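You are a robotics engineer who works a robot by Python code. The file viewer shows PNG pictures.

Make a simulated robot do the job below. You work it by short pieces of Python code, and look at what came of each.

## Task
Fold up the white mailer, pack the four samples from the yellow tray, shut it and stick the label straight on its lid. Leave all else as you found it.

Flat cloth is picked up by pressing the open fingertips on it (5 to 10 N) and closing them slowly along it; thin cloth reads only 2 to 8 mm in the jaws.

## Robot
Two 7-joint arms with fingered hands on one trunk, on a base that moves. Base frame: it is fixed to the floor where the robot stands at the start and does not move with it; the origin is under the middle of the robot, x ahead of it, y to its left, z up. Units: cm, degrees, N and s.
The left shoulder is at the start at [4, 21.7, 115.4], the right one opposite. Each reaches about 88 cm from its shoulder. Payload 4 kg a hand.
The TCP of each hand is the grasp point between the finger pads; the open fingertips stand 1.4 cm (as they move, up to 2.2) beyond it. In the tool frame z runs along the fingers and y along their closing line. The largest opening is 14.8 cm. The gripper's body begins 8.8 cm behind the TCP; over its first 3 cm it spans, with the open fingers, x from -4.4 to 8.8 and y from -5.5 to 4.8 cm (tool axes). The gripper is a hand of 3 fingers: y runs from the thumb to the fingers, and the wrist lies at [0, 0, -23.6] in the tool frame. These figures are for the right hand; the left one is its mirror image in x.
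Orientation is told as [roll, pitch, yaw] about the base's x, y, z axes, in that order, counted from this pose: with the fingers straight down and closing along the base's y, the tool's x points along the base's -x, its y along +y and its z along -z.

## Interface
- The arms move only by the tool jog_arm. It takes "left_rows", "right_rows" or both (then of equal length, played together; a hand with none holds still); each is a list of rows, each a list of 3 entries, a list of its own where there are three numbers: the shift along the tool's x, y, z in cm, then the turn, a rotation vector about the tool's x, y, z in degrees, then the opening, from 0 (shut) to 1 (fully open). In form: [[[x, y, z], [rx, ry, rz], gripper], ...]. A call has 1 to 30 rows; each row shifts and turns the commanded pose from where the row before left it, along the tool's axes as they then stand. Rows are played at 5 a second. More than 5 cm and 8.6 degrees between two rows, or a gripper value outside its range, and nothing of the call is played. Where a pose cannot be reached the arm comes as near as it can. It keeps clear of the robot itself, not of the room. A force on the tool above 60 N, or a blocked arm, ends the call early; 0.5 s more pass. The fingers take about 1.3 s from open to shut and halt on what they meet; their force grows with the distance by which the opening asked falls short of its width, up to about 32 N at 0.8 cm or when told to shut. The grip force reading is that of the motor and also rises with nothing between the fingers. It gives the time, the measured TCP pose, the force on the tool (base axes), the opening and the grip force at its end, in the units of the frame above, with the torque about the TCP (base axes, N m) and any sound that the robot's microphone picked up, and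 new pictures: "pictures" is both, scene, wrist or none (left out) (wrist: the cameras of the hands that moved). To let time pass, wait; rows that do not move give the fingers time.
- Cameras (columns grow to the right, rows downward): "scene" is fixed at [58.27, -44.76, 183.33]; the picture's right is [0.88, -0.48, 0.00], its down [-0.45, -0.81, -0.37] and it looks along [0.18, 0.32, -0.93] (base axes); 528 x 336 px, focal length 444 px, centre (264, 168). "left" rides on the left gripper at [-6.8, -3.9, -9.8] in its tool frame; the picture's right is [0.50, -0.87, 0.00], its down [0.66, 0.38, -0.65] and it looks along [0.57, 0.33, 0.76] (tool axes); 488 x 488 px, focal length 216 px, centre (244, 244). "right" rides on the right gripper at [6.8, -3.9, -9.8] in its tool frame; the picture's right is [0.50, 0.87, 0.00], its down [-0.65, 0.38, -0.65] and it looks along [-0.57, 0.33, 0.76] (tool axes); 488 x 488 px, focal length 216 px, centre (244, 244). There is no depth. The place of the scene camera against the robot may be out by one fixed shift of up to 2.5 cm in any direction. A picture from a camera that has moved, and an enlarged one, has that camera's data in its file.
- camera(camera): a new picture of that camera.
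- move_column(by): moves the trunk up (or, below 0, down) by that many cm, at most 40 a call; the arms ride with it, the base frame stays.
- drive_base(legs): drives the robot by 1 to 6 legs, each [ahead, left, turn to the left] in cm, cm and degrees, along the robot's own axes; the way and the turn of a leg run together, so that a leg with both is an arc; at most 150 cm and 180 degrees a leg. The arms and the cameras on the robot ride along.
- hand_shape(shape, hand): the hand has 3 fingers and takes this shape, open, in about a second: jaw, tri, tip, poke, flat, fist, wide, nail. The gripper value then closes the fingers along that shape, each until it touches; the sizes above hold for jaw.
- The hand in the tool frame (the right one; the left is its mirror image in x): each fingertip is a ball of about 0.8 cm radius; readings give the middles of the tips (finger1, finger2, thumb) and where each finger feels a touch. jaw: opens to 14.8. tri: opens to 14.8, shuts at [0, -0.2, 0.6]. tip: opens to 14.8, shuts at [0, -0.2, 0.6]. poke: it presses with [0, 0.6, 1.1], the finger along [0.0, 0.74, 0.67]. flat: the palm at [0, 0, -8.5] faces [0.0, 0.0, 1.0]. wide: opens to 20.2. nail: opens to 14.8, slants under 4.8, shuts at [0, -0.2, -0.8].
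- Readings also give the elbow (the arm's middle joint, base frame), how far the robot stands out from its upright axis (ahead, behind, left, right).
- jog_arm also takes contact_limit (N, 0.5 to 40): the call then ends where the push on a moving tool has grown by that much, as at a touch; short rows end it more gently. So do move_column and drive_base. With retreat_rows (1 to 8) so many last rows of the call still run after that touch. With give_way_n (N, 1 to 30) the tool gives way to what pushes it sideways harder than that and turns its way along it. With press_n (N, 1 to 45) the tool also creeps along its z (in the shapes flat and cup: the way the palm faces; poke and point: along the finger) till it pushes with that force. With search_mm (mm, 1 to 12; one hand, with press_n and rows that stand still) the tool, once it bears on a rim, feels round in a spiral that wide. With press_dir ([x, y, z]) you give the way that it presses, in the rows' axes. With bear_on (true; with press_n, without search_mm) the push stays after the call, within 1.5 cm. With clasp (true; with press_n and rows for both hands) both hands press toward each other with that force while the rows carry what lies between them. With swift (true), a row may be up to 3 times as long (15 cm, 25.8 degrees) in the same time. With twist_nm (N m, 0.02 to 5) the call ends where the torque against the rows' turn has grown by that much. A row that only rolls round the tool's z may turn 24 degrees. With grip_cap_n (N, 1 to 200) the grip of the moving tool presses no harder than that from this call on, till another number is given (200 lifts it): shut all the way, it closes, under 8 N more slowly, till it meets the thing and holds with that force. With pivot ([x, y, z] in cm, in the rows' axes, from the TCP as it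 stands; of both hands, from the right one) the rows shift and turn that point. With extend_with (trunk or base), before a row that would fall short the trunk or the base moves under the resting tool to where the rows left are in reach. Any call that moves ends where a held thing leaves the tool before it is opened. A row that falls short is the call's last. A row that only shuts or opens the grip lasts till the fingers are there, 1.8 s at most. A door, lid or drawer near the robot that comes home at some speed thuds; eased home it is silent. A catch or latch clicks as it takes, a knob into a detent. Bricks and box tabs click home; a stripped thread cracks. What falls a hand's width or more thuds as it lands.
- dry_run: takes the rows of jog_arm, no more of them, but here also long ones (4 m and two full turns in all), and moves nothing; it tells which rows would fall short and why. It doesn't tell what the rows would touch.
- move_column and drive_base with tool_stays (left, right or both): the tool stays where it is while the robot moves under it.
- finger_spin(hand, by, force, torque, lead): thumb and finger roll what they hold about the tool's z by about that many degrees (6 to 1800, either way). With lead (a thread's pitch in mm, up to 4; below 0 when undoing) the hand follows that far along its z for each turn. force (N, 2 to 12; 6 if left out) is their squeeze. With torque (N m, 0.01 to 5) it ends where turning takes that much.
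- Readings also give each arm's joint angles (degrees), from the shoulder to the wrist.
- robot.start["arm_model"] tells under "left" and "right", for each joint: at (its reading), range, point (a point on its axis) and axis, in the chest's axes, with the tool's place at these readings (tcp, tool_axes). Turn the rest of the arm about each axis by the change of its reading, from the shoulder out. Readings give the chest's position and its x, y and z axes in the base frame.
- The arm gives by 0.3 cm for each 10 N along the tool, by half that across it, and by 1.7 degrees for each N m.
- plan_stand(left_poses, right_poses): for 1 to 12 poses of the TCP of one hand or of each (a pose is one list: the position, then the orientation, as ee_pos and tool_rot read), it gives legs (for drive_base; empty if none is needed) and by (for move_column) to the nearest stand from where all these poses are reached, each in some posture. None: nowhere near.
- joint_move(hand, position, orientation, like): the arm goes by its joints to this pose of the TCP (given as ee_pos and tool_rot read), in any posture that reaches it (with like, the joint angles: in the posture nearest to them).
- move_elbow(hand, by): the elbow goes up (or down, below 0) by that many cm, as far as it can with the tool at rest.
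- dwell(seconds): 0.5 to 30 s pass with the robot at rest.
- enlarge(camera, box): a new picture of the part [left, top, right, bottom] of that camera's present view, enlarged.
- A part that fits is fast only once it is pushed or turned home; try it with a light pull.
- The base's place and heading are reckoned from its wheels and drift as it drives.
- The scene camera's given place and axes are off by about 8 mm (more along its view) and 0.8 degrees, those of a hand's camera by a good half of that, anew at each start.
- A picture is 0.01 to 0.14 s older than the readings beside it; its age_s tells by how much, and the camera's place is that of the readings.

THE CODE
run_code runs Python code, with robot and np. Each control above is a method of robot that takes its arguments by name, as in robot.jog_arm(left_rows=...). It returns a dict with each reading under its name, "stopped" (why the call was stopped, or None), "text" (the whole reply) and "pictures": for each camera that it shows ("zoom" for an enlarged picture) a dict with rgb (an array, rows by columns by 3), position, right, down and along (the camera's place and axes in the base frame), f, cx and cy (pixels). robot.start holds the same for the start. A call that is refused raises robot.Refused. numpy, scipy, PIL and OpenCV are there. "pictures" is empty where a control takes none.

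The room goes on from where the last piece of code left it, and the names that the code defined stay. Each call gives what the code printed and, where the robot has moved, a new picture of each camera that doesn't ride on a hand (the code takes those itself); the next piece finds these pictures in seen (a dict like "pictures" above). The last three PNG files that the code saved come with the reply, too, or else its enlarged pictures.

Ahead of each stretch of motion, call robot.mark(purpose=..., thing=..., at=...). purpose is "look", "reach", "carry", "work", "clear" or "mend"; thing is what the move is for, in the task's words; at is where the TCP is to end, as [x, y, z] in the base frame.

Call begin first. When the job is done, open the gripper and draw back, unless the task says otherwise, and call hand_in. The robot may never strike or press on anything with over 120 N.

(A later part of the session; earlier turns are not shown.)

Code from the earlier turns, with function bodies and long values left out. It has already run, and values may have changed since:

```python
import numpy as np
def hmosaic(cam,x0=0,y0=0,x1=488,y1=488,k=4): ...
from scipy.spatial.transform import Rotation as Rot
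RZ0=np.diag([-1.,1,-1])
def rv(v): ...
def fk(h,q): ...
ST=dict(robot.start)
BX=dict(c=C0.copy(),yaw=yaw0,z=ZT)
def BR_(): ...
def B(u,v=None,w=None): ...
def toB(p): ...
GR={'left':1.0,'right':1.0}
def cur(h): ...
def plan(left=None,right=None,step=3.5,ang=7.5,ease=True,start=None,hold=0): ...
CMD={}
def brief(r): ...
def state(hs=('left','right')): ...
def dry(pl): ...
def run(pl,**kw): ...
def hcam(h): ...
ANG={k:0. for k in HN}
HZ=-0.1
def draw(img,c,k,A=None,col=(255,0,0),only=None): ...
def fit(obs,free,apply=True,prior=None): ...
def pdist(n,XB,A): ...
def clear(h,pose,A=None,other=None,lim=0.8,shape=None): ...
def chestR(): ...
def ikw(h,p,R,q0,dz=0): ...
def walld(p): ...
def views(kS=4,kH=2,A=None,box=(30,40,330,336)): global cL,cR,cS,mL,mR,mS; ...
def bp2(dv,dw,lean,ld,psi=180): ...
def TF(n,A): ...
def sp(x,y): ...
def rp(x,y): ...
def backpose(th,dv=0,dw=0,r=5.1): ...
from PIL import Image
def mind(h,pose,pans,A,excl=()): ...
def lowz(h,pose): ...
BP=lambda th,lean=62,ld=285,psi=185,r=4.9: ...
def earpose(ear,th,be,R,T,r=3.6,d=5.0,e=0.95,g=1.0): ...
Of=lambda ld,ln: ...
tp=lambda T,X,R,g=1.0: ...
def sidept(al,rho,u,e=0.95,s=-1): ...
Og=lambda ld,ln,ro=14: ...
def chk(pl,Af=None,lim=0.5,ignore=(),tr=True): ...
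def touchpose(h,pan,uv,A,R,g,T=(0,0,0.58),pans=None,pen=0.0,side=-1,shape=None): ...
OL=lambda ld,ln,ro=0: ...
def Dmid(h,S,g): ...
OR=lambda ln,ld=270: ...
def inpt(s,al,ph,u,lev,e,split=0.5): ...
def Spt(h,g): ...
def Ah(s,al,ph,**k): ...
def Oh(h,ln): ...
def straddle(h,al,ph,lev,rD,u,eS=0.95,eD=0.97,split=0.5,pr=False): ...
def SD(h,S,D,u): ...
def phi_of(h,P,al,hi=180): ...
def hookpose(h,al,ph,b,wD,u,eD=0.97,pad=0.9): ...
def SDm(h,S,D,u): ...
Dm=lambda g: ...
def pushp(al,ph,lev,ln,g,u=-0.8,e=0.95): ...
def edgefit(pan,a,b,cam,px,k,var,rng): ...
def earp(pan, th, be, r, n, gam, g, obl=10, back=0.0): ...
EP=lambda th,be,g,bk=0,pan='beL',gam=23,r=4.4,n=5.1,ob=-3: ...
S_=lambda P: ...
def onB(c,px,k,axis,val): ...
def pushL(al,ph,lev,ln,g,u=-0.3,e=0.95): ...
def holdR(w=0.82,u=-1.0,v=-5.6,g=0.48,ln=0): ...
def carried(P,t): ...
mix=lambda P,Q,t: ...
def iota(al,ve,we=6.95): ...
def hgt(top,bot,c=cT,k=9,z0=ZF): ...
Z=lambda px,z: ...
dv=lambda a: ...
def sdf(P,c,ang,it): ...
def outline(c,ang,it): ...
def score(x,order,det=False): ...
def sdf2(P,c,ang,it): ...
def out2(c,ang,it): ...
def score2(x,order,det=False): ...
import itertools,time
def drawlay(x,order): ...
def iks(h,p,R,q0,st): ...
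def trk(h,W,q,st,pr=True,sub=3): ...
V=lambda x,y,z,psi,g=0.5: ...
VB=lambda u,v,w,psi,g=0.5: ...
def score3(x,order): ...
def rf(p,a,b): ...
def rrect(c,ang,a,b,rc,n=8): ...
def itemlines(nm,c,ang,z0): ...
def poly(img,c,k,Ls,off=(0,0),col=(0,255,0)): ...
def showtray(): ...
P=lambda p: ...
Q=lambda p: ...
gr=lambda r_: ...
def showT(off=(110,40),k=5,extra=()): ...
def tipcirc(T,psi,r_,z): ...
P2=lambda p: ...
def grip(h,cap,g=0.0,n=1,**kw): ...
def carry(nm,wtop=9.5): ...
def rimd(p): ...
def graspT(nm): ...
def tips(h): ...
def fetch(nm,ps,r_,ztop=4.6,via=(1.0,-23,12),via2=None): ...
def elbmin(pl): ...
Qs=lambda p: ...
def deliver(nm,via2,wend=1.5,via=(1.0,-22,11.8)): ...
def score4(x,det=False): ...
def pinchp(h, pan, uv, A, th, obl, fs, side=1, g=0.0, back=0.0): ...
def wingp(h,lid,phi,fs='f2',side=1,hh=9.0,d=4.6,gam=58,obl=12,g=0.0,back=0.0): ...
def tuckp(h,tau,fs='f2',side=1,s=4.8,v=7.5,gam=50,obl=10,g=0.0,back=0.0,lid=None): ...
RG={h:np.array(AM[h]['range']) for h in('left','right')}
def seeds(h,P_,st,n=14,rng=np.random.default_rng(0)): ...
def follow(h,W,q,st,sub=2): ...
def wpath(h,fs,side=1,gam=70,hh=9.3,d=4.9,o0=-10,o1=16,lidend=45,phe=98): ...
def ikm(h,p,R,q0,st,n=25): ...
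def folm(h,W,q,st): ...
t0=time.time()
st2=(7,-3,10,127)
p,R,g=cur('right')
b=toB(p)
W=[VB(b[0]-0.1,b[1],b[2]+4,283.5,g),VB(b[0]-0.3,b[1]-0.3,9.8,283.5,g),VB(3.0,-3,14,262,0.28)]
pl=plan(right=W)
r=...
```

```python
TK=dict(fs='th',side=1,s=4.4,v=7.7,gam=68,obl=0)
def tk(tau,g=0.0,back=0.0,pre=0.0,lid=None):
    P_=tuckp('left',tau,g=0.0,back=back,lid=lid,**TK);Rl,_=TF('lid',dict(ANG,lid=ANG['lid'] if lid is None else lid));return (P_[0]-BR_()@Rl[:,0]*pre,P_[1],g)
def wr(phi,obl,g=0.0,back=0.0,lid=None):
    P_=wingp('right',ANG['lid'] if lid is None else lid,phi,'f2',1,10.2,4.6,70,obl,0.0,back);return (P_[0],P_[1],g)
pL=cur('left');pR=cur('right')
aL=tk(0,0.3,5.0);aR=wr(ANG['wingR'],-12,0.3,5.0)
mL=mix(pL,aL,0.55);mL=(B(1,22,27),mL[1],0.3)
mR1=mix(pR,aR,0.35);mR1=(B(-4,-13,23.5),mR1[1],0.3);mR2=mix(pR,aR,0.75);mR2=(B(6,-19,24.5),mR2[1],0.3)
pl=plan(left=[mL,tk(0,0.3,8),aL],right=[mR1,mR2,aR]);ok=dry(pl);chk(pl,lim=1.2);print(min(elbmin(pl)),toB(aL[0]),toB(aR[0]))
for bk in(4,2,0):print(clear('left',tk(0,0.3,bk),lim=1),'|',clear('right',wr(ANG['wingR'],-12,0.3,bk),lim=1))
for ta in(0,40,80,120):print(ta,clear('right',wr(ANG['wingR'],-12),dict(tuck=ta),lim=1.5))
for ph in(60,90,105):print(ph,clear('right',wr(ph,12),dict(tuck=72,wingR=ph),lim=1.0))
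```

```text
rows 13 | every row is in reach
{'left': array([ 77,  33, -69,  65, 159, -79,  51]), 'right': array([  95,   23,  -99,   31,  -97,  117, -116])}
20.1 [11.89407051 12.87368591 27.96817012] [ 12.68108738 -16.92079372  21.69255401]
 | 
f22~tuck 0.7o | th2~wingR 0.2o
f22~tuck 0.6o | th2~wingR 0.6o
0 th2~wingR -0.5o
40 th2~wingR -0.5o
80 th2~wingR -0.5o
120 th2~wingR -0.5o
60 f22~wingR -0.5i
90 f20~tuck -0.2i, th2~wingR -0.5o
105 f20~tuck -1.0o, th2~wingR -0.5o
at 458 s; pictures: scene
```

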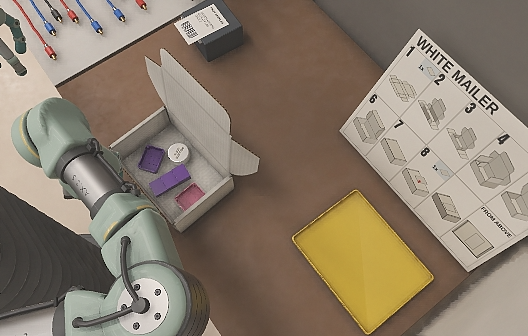

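```python
st2=(7.0,-2.95,10.1,126.6)
for hh,gam in((10.2,50),(9.3,50),(9.3,56),(8.6,56),(9.3,62),(8.6,62)):
    o=[]
    for ph,ob in((95,10),(105,14),(115,18)):
        P_=wingp('right',-5,ph,'f2',1,hh,4.6,gam,ob);o.append(', '.join(x for x in clear('right',P_,dict(tuck=72,wingR=ph),lim=1.5).split(', ') if 'wingR' not in x))
    W=[wingp('right',-5,-26+141*t,'f2',1,hh,4.6,gam,-15+33*t,0,5 if i==0 else 0) for i,t in enumerate([0,0,.2,.4,.6,.8,1])]
    f_=folm('right',W,[95,23,-99,31,-97,117,-116],st2)
    print(hh,gam,o,'q4',f_[0][0][3].round(),'e',round(f_[0][1],1),'mg',[int(a[3].min()) for a in f_],f_[0][0].round(),f_[-1][0].round(),'wall %.0f'%min(walld(a[2][3]) for a in f_))
```

```text
10.2 50 ['', 'f20~tuck 1.3i', 'f20~tuck 0.8i'] q4 16.0 e 2.5 mg [13, 1, -41, -65, -83, -94, -97] [  90.   23. -102.   16.  -80.  124. -127.] [  54.  -31. -149.  -96.  -77.  123.  -26.] wall 33
9.3 50 ['', '', 'f20~tuck 1.3i'] q4 16.0 e 2.4 mg [13, 2, -41, -66, -83, -94, -98] [  89.   23. -102.   16.  -80.  123. -127.] [  52.  -31. -149.  -96.  -75.  121.  -25.] wall 33
9.3 56 ['', 'f20~tuck 1.1i', 'f20~tuck 0.6i'] q4 18.0 e 1.1 mg [16, 18, 51, 50, 44, 34, 24] [  91.   22. -103.   18.  -83.  121. -126.] [  97.   40. -104.  114. -139.   81.  105.] wall 17
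8.6 56 ['', '', 'f20~tuck 1.0i'] q4 18.0 e 0.9 mg [15, 19, 53, 52, 44, 34, 23] [  90.   22. -102.   18.  -84.  122. -126.] [  95.   40. -103.  114. -141.   81.  104.] wall 17
9.3 62 ['f20~tuck 0.8i', 'f20~tuck 0.4i', 'f20~tuck -0.1i'] q4 24.0 e 0.0 mg [21, 33, 58, 59, 49, 39, 26] [  91.   23.  -97.   24.  -93.  119. -121.] [  88.   40.  -90.  109. -137.   90.   92.] wall 18
8.6 62 ['f20~tuck 1.1i', 'f20~tuck 0.7i', 'f20~tuck 0.2i'] q4 25.0 e 0.0 mg [23, 34, 58, 60, 49, 39, 26] [  91.   24.  -96.   25.  -93.  118. -120.] [  87.   40.  -90.  109. -138.   89.   93.] wall 18
at 458 s; pictures: none, as the robot has not moved
```

```python
def wr(phi,obl,g=0.0,back=0.0,up=0.0,lid=None):
    l_=ANG['lid'] if lid is None else lid;P_=wingp('right',l_,phi,'f2',1,9.0,4.6,58,obl,0.0,back);Rl,_=TF('lid',dict(ANG,lid=l_));return (P_[0]+BR_()@Rl[:,0]*up,P_[1],g)
aR=wr(ANG['wingR'],-15,0.33,0,6.0)
mR1=mix(pR,aR,0.35);mR1=(B(-4,-13,23.5),mR1[1],0.3);mR2=mix(pR,aR,0.75);mR2=(B(6,-18.5,25),mR2[1],0.33)
pl=plan(left=[mL,tk(0,0.3,8),aL],right=[mR1,mR2,aR]);ok=dry(pl);chk(pl,lim=1.2);print(toB(aR[0]))
for up in(4,2,0):print(clear('right',wr(ANG['wingR'],-15,0.33,0,up),lim=1))
pl2=plan(left=[mL,aL,tk(0)],right=[mR1,mR2,aR,wr(ANG['wingR'],-15)]);ok2=dry(pl2)
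if ok and ok2:
    robot.mark(purpose="reach",thing="tuck flap and right wing of the white mailer",at=[float(a) for a in tk(0)[0]])
    r=run(pl);state();views(box=(30,20,360,316),kS=3)
```

```text
rows 13 | every row is in reach
{'left': array([ 77,  33, -69,  65, 159, -79,  51]), 'right': array([  92,   16, -100,   11,  -91,  128, -130])}
[ 12.91533343 -15.07633807  21.80556713]
f12~wingR 1.0o
th2~wingR 0.7o
th1~wingR 0.6o
rows 15 | every row is in reach
t 462.1 stopped None ["left joints allow a turn about the tool's z of: [280.0, -120.0]", "right joints allow a turn about the tool's z of: [310.0, -30.0]"]
   left err [-0.09 -0.33 -0.13] 0.4
   right err [ 0.13 -0.11  0.24] 0.4
left tcpB [11.8  12.54 27.83] rot [-23.7, -66.1, -55.0] F [1.3 0.2 0.1] gap 4.53 gf 0.1 
   tipsB [[13.58, 10.97, 29.82], [12.93, 12.97, 25.0], [8.75, 12.07, 28.1]] tool [[-2.67, 1.44, 0.6], [2.59, 1.57, 0.58], [0.03, -3.05, 0.54]] 
   q [70.6, 31.2, -55.0, 67.0, 149.9, -85.5, 59.4] elbow [34.73, 41.05, 117.57]
right tcpB [ 13.05 -15.19  22.04] rot [-33.7, -13.3, -173.4] F [-0.6 -0.6 -0.3] gap 4.64 gf 0.2 
   tipsB [[15.22, -16.41, 20.07], [9.88, -15.86, 21.39], [13.75, -12.26, 23.32]] tool [[2.7, 1.56, 0.63], [-2.83, 1.61, 0.54], [0.05, -3.22, 0.56]] 
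   q [91.2, 11.5, -104.8, 0.0, -92.7, 135.1, -139.3] elbow [50.93, -21.78, 126.74]
at 462 s; pictures: scene, s.png, h.png
```

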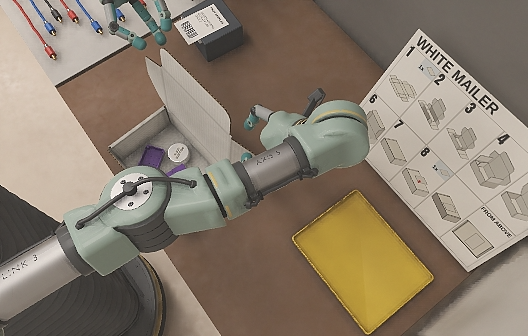

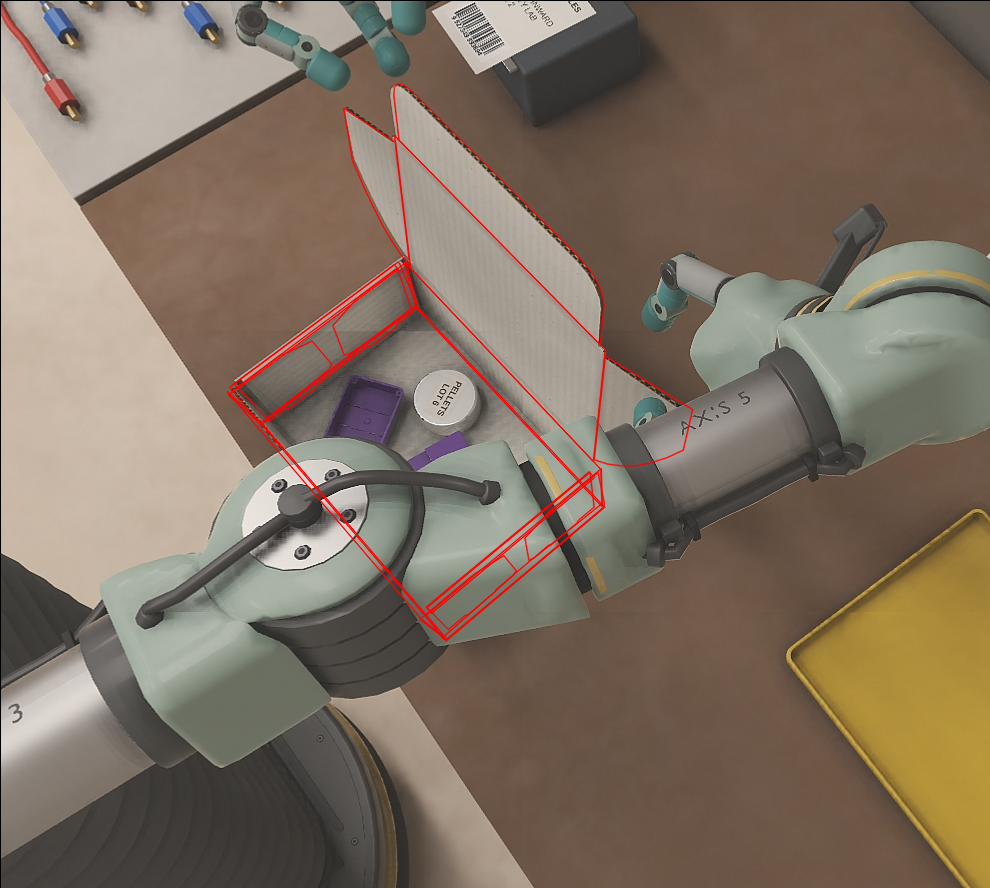

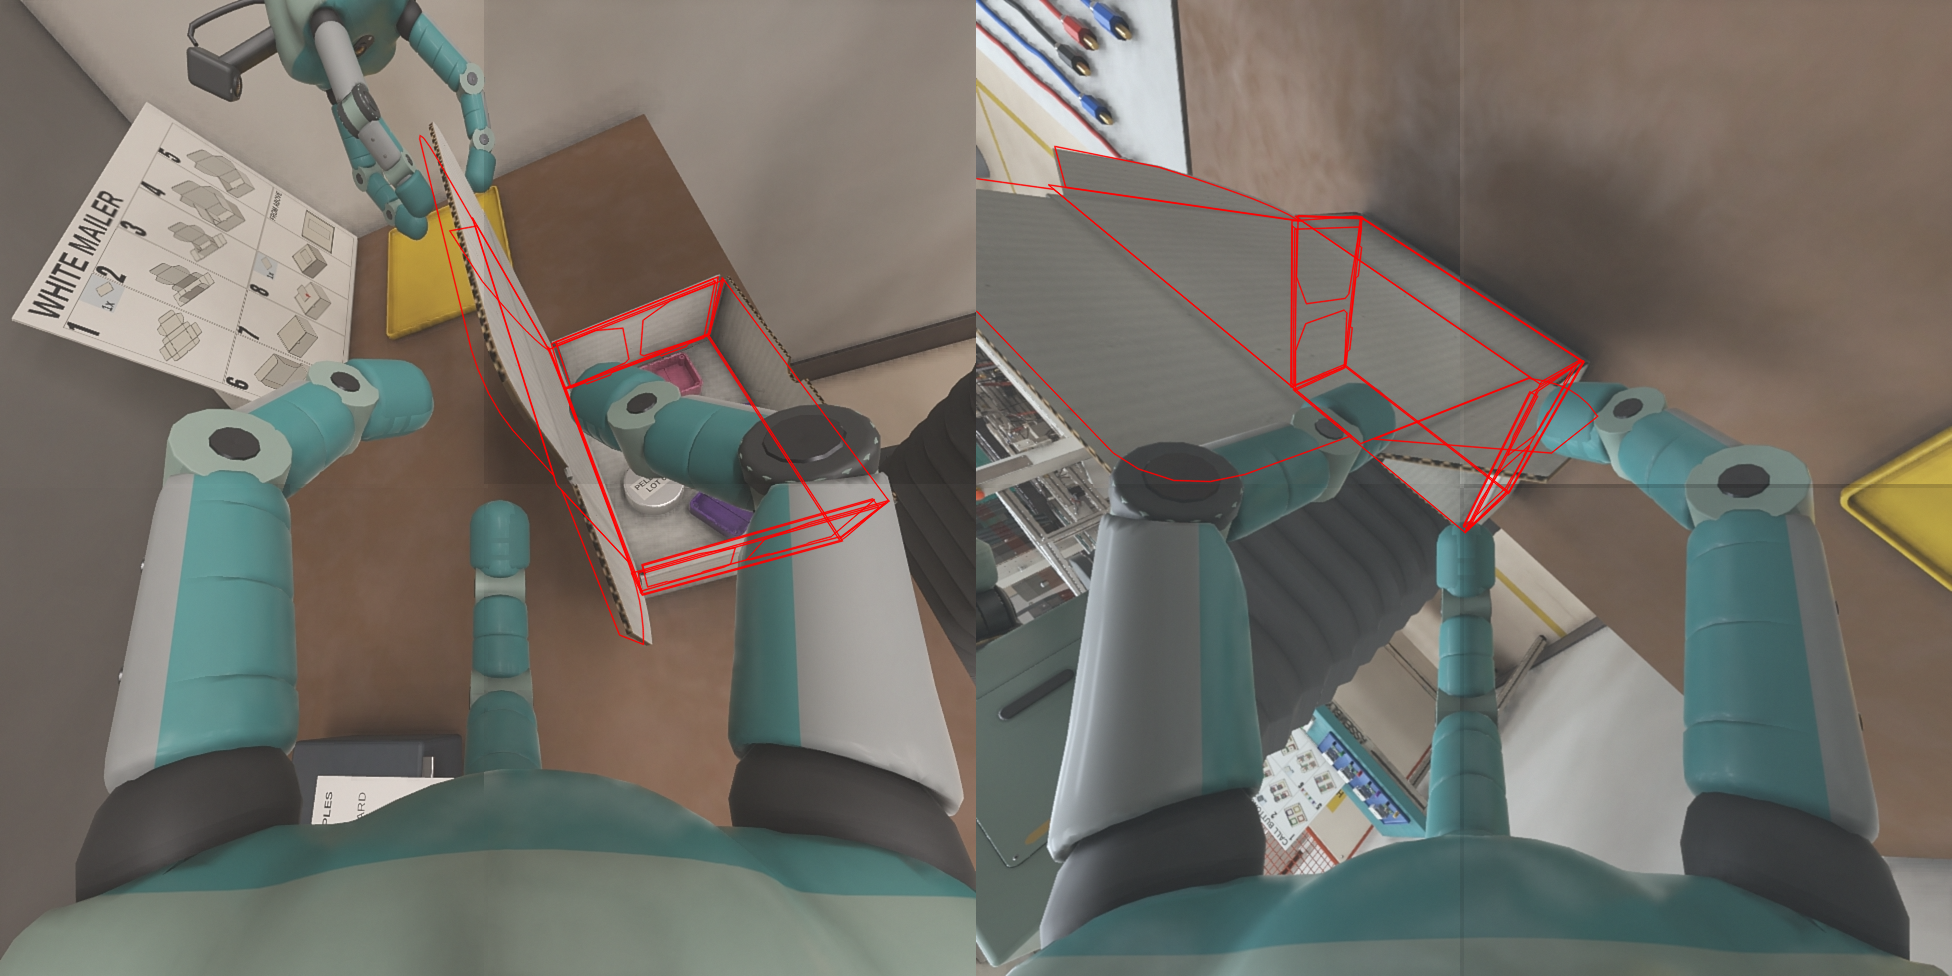

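```python
def hview(h,x0,y0,x1,y1,k=5,A=None,only=None):
    c_,_=hcam(h);m_=hmosaic(h,x0,y0,x1,y1,k=k);c2=dict(c_,cx=c_['cx']-x0,cy=c_['cy']-y0);return c2,m_
cA,mA=hview('left',180,50,380,340);cB,mB=hview('right',20,50,320,280)
def showAB():
    Image.fromarray(draw(mA,cA,5,only=['lid','tuck','wingL','wingR','back','front'])).save('a.png');Image.fromarray(draw(mB,cB,5,only=['lid','tuck','wingL','wingR','back','outR'])).save('b.png')
showAB()
```

```text
at 462 s; pictures: a.png, b.png
```

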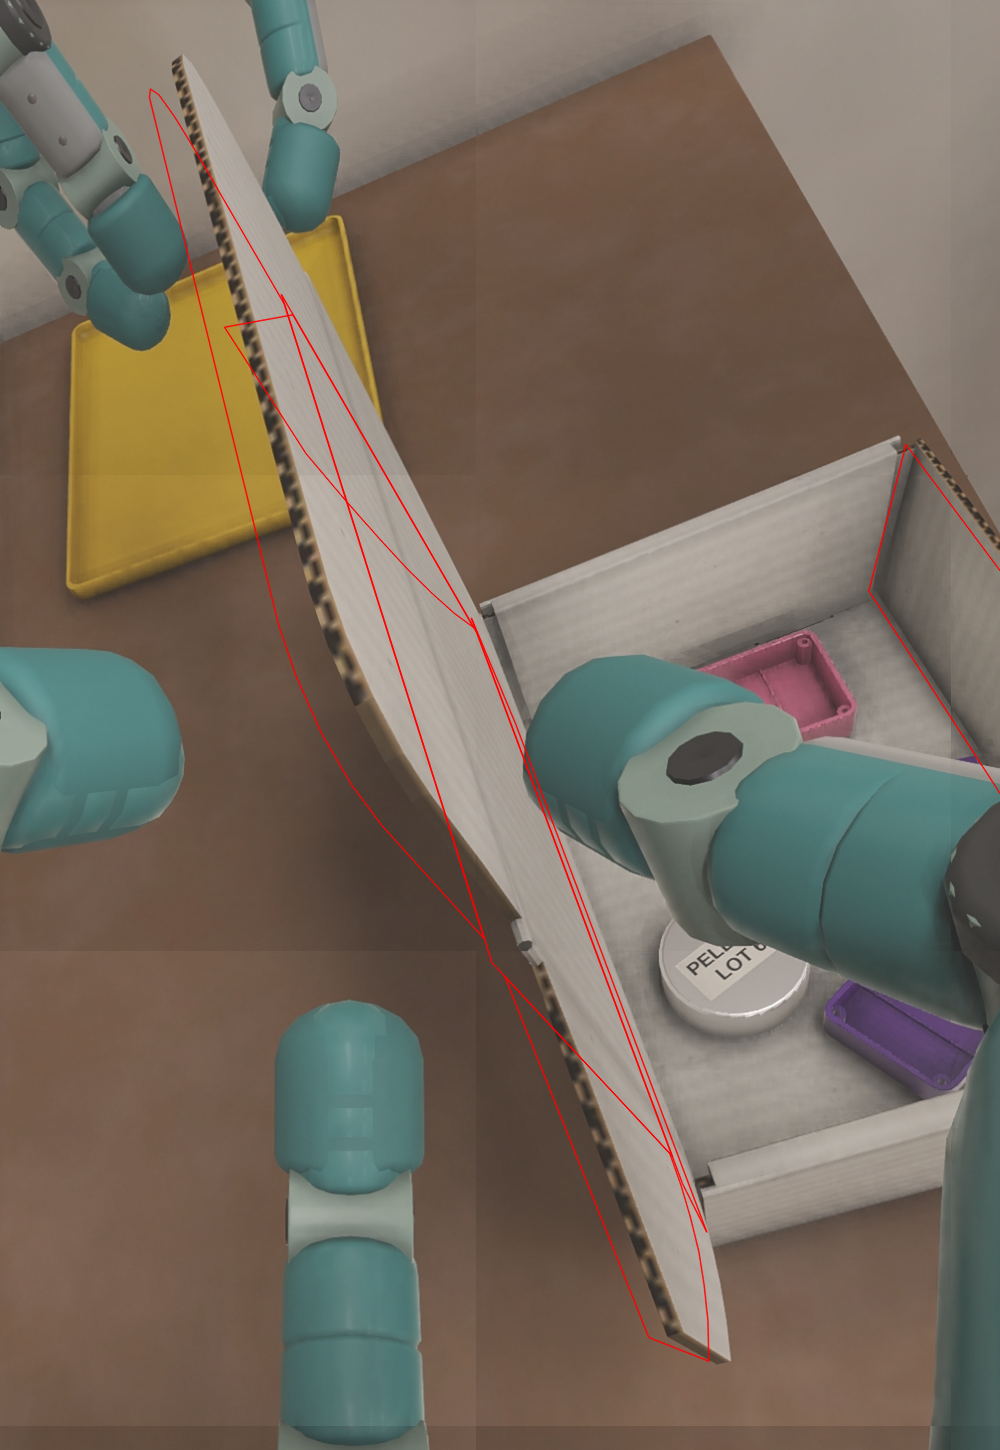

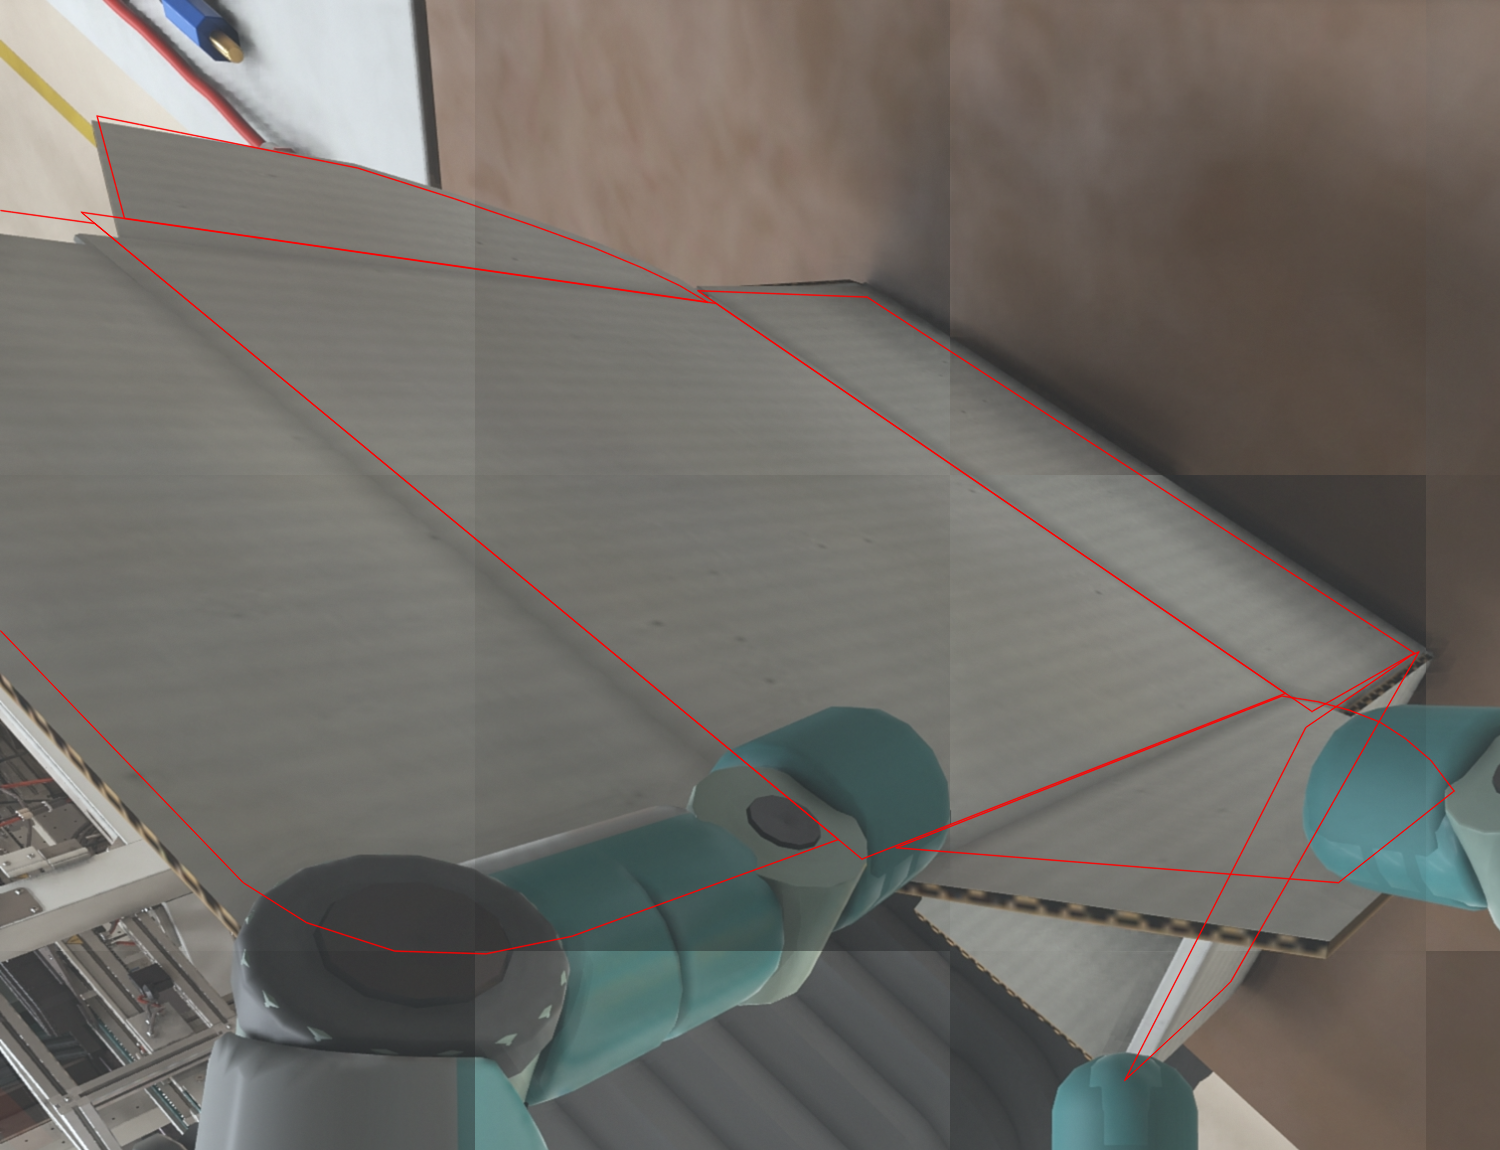

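```python
obs=[('tuck',(36.03,-8.2),cA,(183,57),5),('lid',(29.57,10.67,-0.1),cA,(523,945),5),('tuck',(29.57,10.18),cA,(518,917),5),('wingL',(26.73,16.8),cA,(680,1325),5),('wingL',(21.24,16.8),cA,(731,1360),5),('lid',(29.57,-10.67),cA,(304,272),5),('front',(-14.64,-11.5),cA,(917,440),5),
('wingL',(26.73,16.8,-0.22),cB,(92,121),5),('lid',(29.57,10.67,-0.22),cB,(75,236),5),('wingR',(26.73,-16.8,-0.22),cB,(1328,942),5),('back',(14.64,11.5,-0.22),cB,(697,288),5),('back',(7.65,-11.5,-0.22),cB,(1428,652),5),('back',(7.65,11.5,-0.22),cB,(855,281),5),('wingR',(28.9,-10.67,-0.22),cB,(880,880),5)]
BX0=dict(BX);ANG0=dict(ANG)
fit(obs,['x','y','yaw','z','back','lid','tuck','wingL','wingR'],prior={'back':(85.5,2),'tuck':(0,2),'wingL':(0,3),'z':(86.33,0.1)});showAB();print(BX0,HZ)
```

```text
{'x': np.float64(57.09), 'y': np.float64(-0.85), 'yaw': np.float64(12.83), 'z': np.float64(86.49), 'back': np.float64(87.95), 'lid': np.float64(-5.82), 'tuck': np.float64(-0.3), 'wingL': np.float64(-0.09), 'wingR': np.float64(-23.33)} res cm [0.01 0.12 0.1  0.14 0.24 0.07 0.25 0.21 0.07 0.3  0.13 0.43 0.48 0.03]
{'c': array([57.08433433, -0.93760836]), 'yaw': np.float64(13.468988927312552), 'z': np.float64(86.33548127929846)} -0.1
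at 462 s; pictures: a.png, b.png
```

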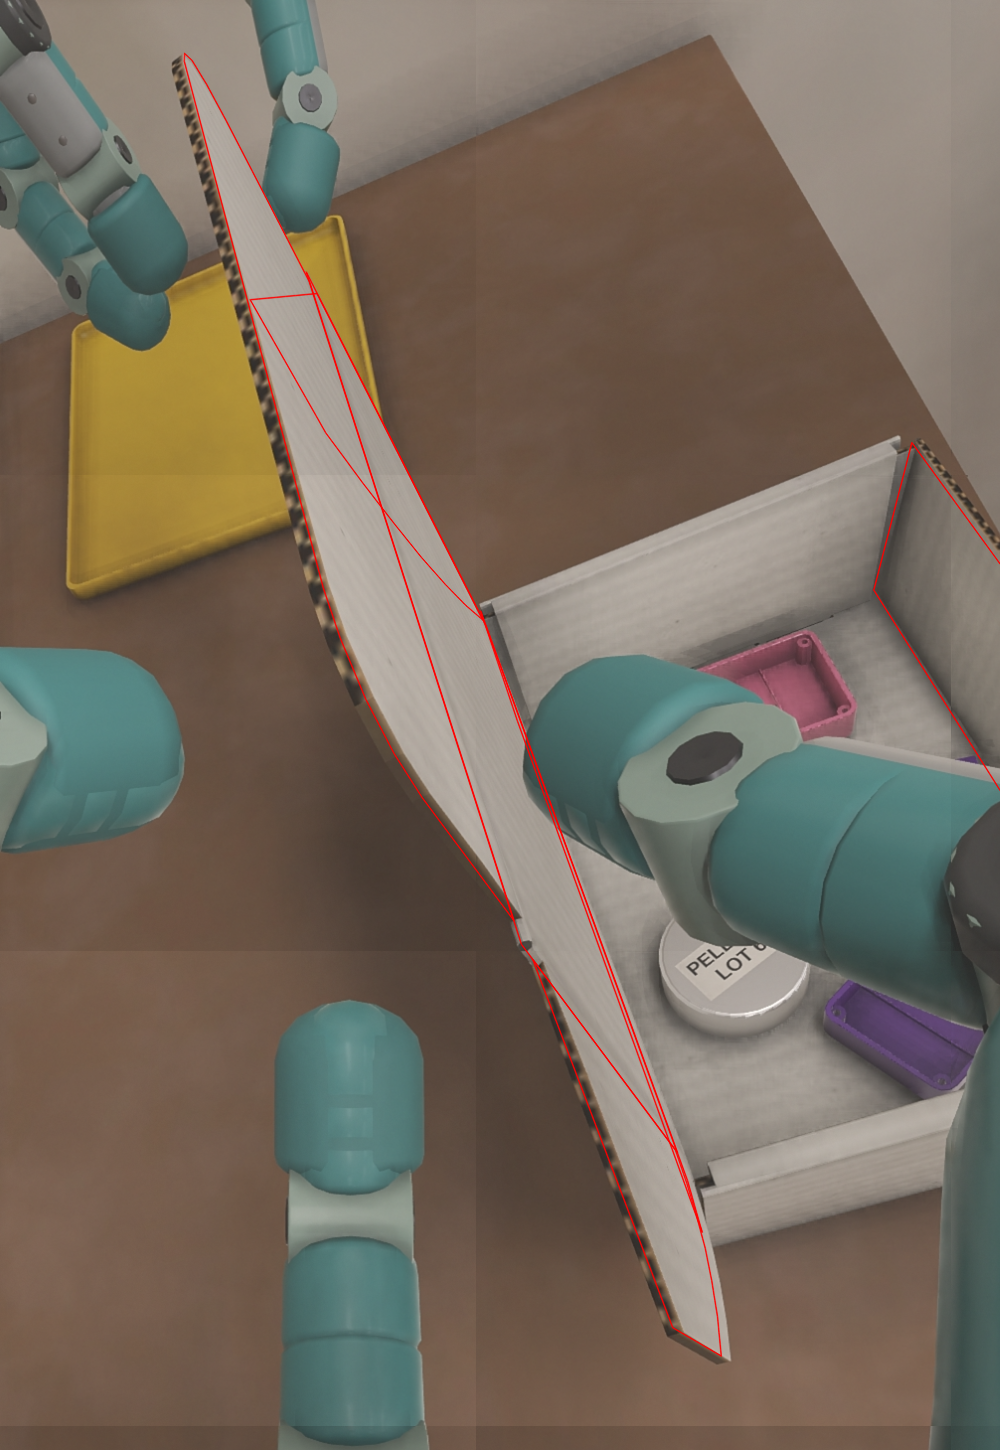

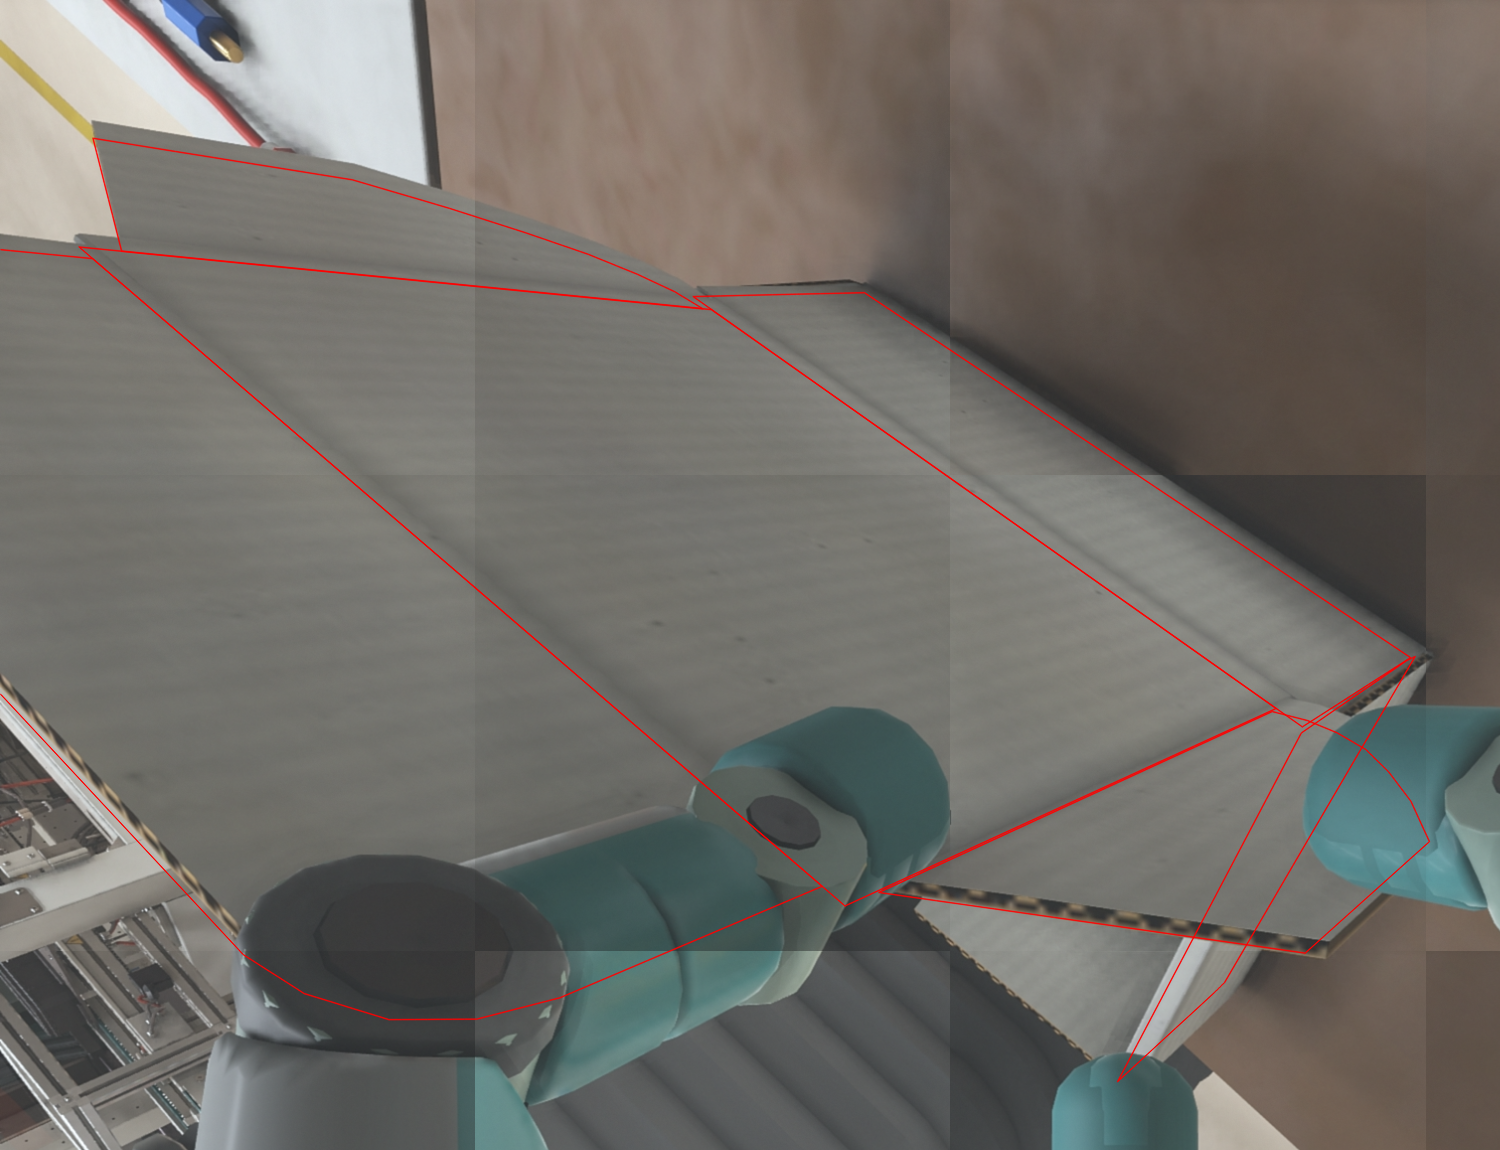

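```python
pl=plan(left=[tk(0,0.3,3.0),tk(0,0.26,0)],right=[wr(ANG['wingR'],-15,0.33,0,3.5),wr(ANG['wingR'],-15,0.3)],step=1.6);ok=dry(pl);chk(pl,lim=0.6,tr=False)
if ok:
    r=run(pl);state()
    cA,mA=hview('left',150,60,380,340,k=4);cB,mB=hview('right',100,80,380,340,k=4)
    Image.fromarray(draw(mA,cA,4,only=['lid','tuck','wingL'])).save('a.png');Image.fromarray(draw(mB,cB,4,only=['lid','wingR','back'])).save('b.png')
    for h,pn in(('left','tuck'),('right','wingR')):print(h,pdist(pn,toB(tips(h)),ANG)[1].round(2).tolist())
```

```text
rows 6 | right hand would fall short: row 1, 2, 3, 5 (row 1: joint 4 at its end (1 is at the shoulder); short by 0.6 cm and 1.0 degrees; another posture of the arm reaches the last pose; with extend_with the robot looks for a place from which the rows are in reach)
3 L [10.7  9.5 26.8] f22~tuck 0.4o | R [ 11.3 -15.2  17.8] th2~wingR 0.5o
4 L [10.7  8.6 26.4] f22~tuck 0.4o | R [ 11.2 -15.2  16.7] th2~wingR 0.5o
5 L [10.7  8.2 26.2] f12~tuck 0.4o | R [ 11.1 -15.2  16. ] th1~wingR 0.6o
{'left': array([ 71,  31, -55,  67, 150, -86,  59]), 'right': array([  91,   12, -105,    0,  -93,  135, -139])}
at 462 s; pictures: scene
```

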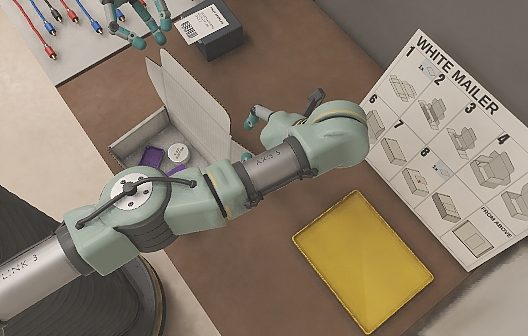

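```python
for q4 in(-10,0,5,10,15,20,30):
    pts_=fk('right',[91,11.5,-105,q4,-93,135,-139])[2];print(q4,np.linalg.norm(pts_[5]-pts_[1]).round(2),end=' | ')
P_=wr(ANG['wingR'],-15,0.33,0,4.8)
q,e,_=ikw('right',P_[0],P_[1],[91,22,-100,30,-92,120,-125],0);print(q.round(1),e)
q0=np.array(ST['right_joint angles']);C=chestR();c=np.array(ST['chest position'])+C@[0.3,0,-0.3]
for t in np.linspace(0,1,6):
    p_,R_,_,_=fk('right',q0+(q-q0)*t);Pq=(C@p_+c,C@R_,0.33);print(toB(Pq[0]).round(2),clear('right',Pq,lim=1.5))
def rpy(R): return Rot.from_matrix(R@RZ0.T).as_euler('xyz',degrees=True)
print(rpy(cur('right')[1]),ST['right_tool_rot'])
```

```text
-10 63.53 | 0 64.29 | 5 64.49 | 10 64.58 | 15 64.54 | 20 64.38 | 30 63.7 | [  90.7   31.2  -91.3   44.3  -87.7  107.  -100.9] 0.009739708155624366
[ 13.09 -15.15  22.04] 
[ 12.86 -15.65  20.94] f22~wingR 1.5i
[ 12.64 -15.89  20.24] f22~wingR 1.5i
[ 12.42 -15.87  19.97] 
[ 12.15 -15.63  20.15] f12~wingR 1.5o
[ 11.8  -15.19  20.8 ] f12~wingR 1.1o
[ -33.7  -13.3 -173.4] [-33.7, -13.3, -173.4]
at 462 s; pictures: none, as the robot has not moved
```

```python
robot.mark(purpose="reach",thing="right wing of the white mailer",at=[float(a) for a in wr(ANG['wingR'],-15)[0]])
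r=robot.joint_move(hand='right',position=[float(a) for a in P_[0]],orientation=[float(a) for a in rpy(P_[1])],like=[float(a) for a in q]);brief(r);CMD.pop('right',None);state(('right',))
pl=plan(left=[tk(0,0.3,3.0),tk(0,0.28,0)],right=[wr(ANG['wingR'],-15,0.33,0,2.8),wr(ANG['wingR'],-15,0.3)],step=1.6);ok=dry(pl);chk(pl,lim=0.5,tr=False)
if ok and not r['stopped']:
    r=run(pl);state()
    cA,mA=hview('left',150,60,380,340,k=4);cB,mB=hview('right',100,80,380,340,k=4)
    Image.fromarray(draw(mA,cA,4,only=['lid','tuck','wingL'])).save('a.png');Image.fromarray(draw(mB,cB,4,only=['lid','wingR','back'])).save('b.png')
    for h,pn in(('left','tuck'),('right','wingR')):print(h,pdist(pn,toB(tips(h)),ANG)[1].round(2).tolist())
```

```text
t 464.2 stopped None []
right tcpB [ 11.58 -15.24  20.7 ] rot [-33.4, -12.1, -176.9] F [-0.3 -0.1  0.4] gap 4.64 gf 0.1 
   tipsB [[13.73, -16.58, 18.78], [8.4, -15.75, 19.98], [12.4, -12.34, 21.96]] tool [[2.7, 1.56, 0.63], [-2.83, 1.61, 0.54], [0.05, -3.22, 0.56]] 
   q [91.2, 32.1, -92.5, 46.1, -86.2, 105.7, -100.1] elbow [49.46, -34.54, 127.17]
rows 5 | every row is in reach
2 L [10.7  9.8 26.9] f22~tuck 0.4o
3 L [10.7  8.8 26.5] f22~tuck 0.4o
{'left': array([ 71,  31, -55,  67, 150, -86,  59]), 'right': array([  91,   32,  -92,   46,  -86,  106, -100])}
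t 466.5 stopped None ["left joints allow a turn about the tool's z of: [280.0, -130.0]", "right joints allow a turn about the tool's z of: [270.0, -70.0]"]
   left err [0.08 0.16 0.01] 0.5
   right err [ 0.29 -0.03  0.22] 0.1
left tcpB [10.82  8.4  26.24] rot [-20.1, -66.8, -58.1] F [ 0.6 -0.6  0.4] gap 4.08 gf 0.1 
   tipsB [[12.49, 6.92, 28.19], [11.84, 8.76, 23.64], [7.86, 7.76, 26.33]] tool [[-2.56, 1.38, 0.58], [2.39, 1.37, 0.58], [0.06, -2.95, 0.69]] 
   q [68.6, 28.5, -55.4, 71.3, 143.5, -78.6, 59.0] elbow [35.12, 39.77, 116.03]
right tcpB [ 11.43 -15.21  16.26] rot [-33.4, -12.1, -176.9] F [ 0.5 -0.6  0.2] gap 4.43 gf 0.1 
   tipsB [[13.46, -16.46, 14.45], [8.52, -15.63, 15.51], [12.16, -12.39, 17.46]] tool [[2.54, 1.46, 0.6], [-2.58, 1.48, 0.6], [-0.01, -3.1, 0.58]] 
   q [86.5, 32.2, -91.5, 46.6, -85.7, 101.1, -99.9] elbow [49.11, -34.7, 124.54]
left [[36.38, 6.92, -1.7], [31.79, 8.76, -1.7], [33.88, 7.76, 2.62]]
right [[22.89, -17.76, -1.91], [23.27, -15.0, 2.39], [25.69, -13.35, -1.97]]
at 467 s; pictures: scene, a.png, b.png
```

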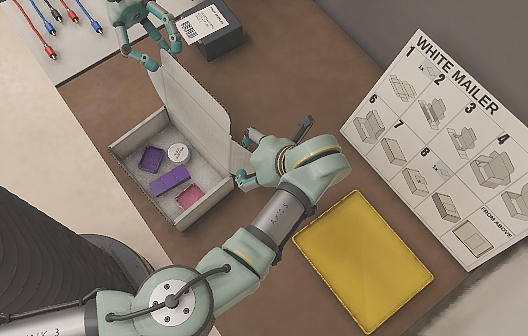

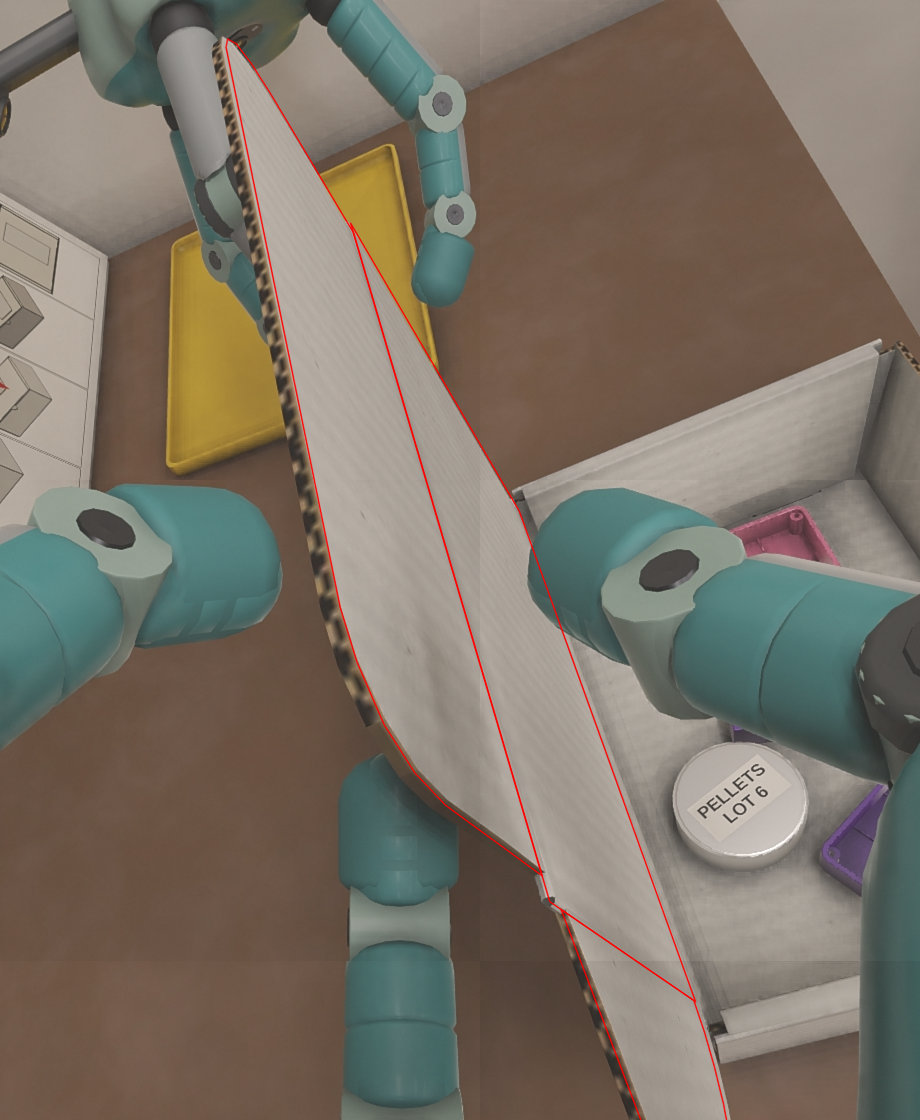

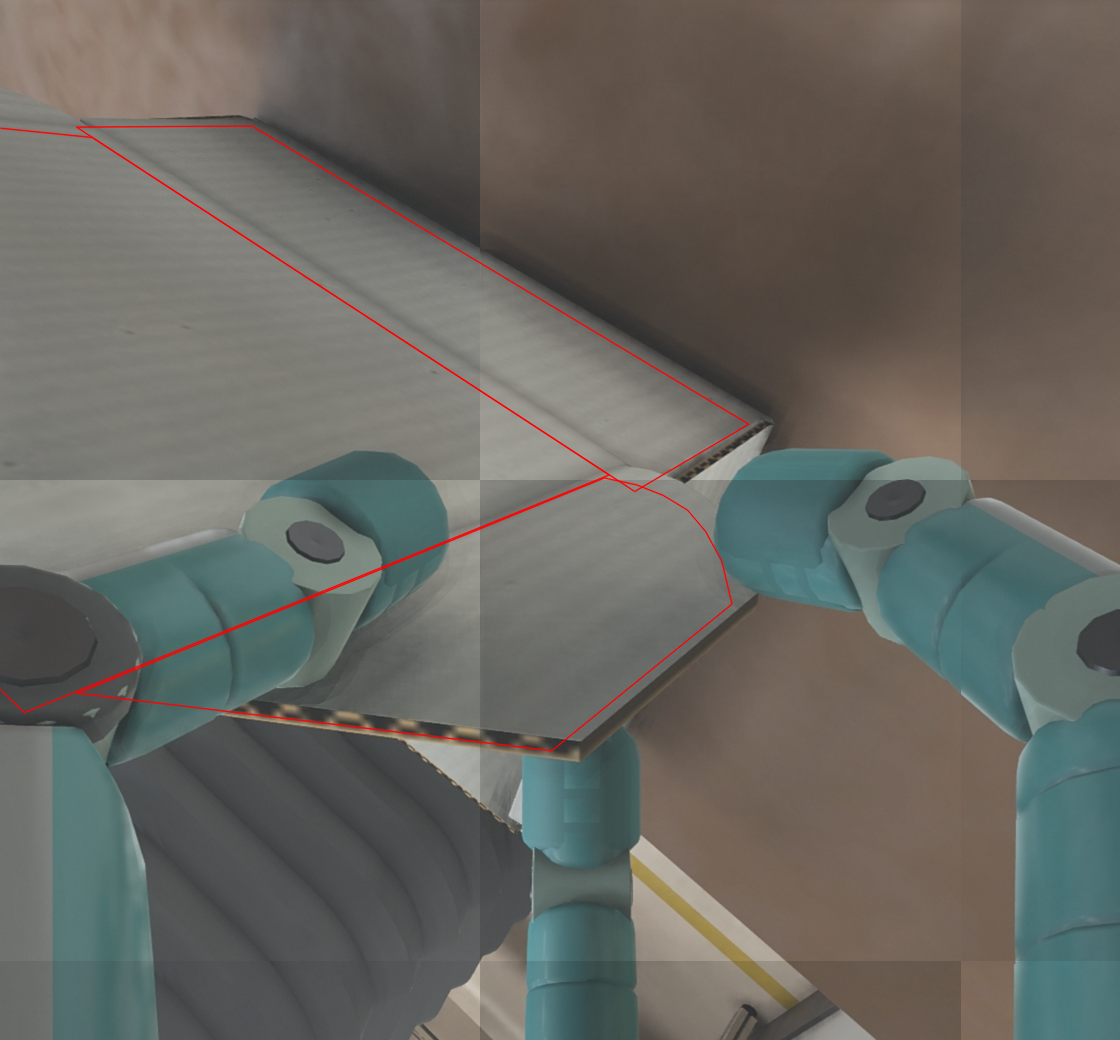

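```python
def grip2(cap,gl=0.0,gr_=0.0,n=1):
    r=robot.jog_arm(left_rows=[[[0,0,0],[0,0,0],gl]]*n,right_rows=[[[0,0,0],[0,0,0],gr_]]*n,grip_cap_n=cap);GR['left']=gl;GR['right']=gr_;brief(r);return r
r=grip2(30,n=2);state()
for h,pn in(('left','tuck'),('right','wingR')):print(h,pdist(pn,toB(tips(h)),ANG)[1].round(2).tolist())
def two(kS=3,box=(60,20,330,280)):
    views(box=box,kS=kS)
two()
```

```text
t 469.0 stopped None ['left_mean force: [-0.07, -0.61, 0.3]', 'left_touch: [-, -, [0.02, -0.33, 0.5]]', 'right_mean force: [0.03, 0.55, 0.05]', 'right_touch: [-, [-0.52, 0.32, 0.62], [-0.58, -1.54, -1.43]]', "left joints allow a turn about the tool's z of: [280.0, -130.0]", "right joints allow a turn about the tool's z of: [270.0, -70.0]"]
left tcpB [10.87  8.37 26.27] rot [-20.1, -66.8, -58.2] F [ 0.2 -1.9 -0.5] gap 0.06 gf 30.3 
   tipsB [[11.38, 7.73, 26.51], [11.19, 8.14, 25.6], [10.23, 7.88, 26.2]] tool [[-0.53, 0.47, 0.48], [0.49, 0.4, 0.45], [-0.04, -0.63, 0.51]] 
   q [68.6, 28.5, -55.4, 71.4, 143.5, -78.5, 59.0] elbow [35.23, 39.68, 115.9]
right tcpB [ 11.41 -15.16  16.23] rot [-33.3, -12.4, -176.9] F [-0.   1.2  0. ] gap 0.19 gf 29.9 
   tipsB [[11.71, -15.2, 15.64], [10.31, -15.13, 15.73], [11.49, -14.45, 16.2]] tool [[0.42, 0.27, 0.43], [-0.96, 0.53, 0.52], [-0.03, -0.57, 0.42]] 
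   q [86.5, 32.0, -91.7, 46.4, -85.8, 101.3, -99.9] elbow [49.44, -34.33, 124.65]
left [[34.57, 7.73, -0.84], [33.63, 8.14, -0.77], [34.09, 7.88, 0.26]]
right [[23.84, -15.85, -0.67], [23.73, -15.23, 0.59], [24.36, -15.05, -0.7]]
at 469 s; pictures: scene, s.png, h.png
```

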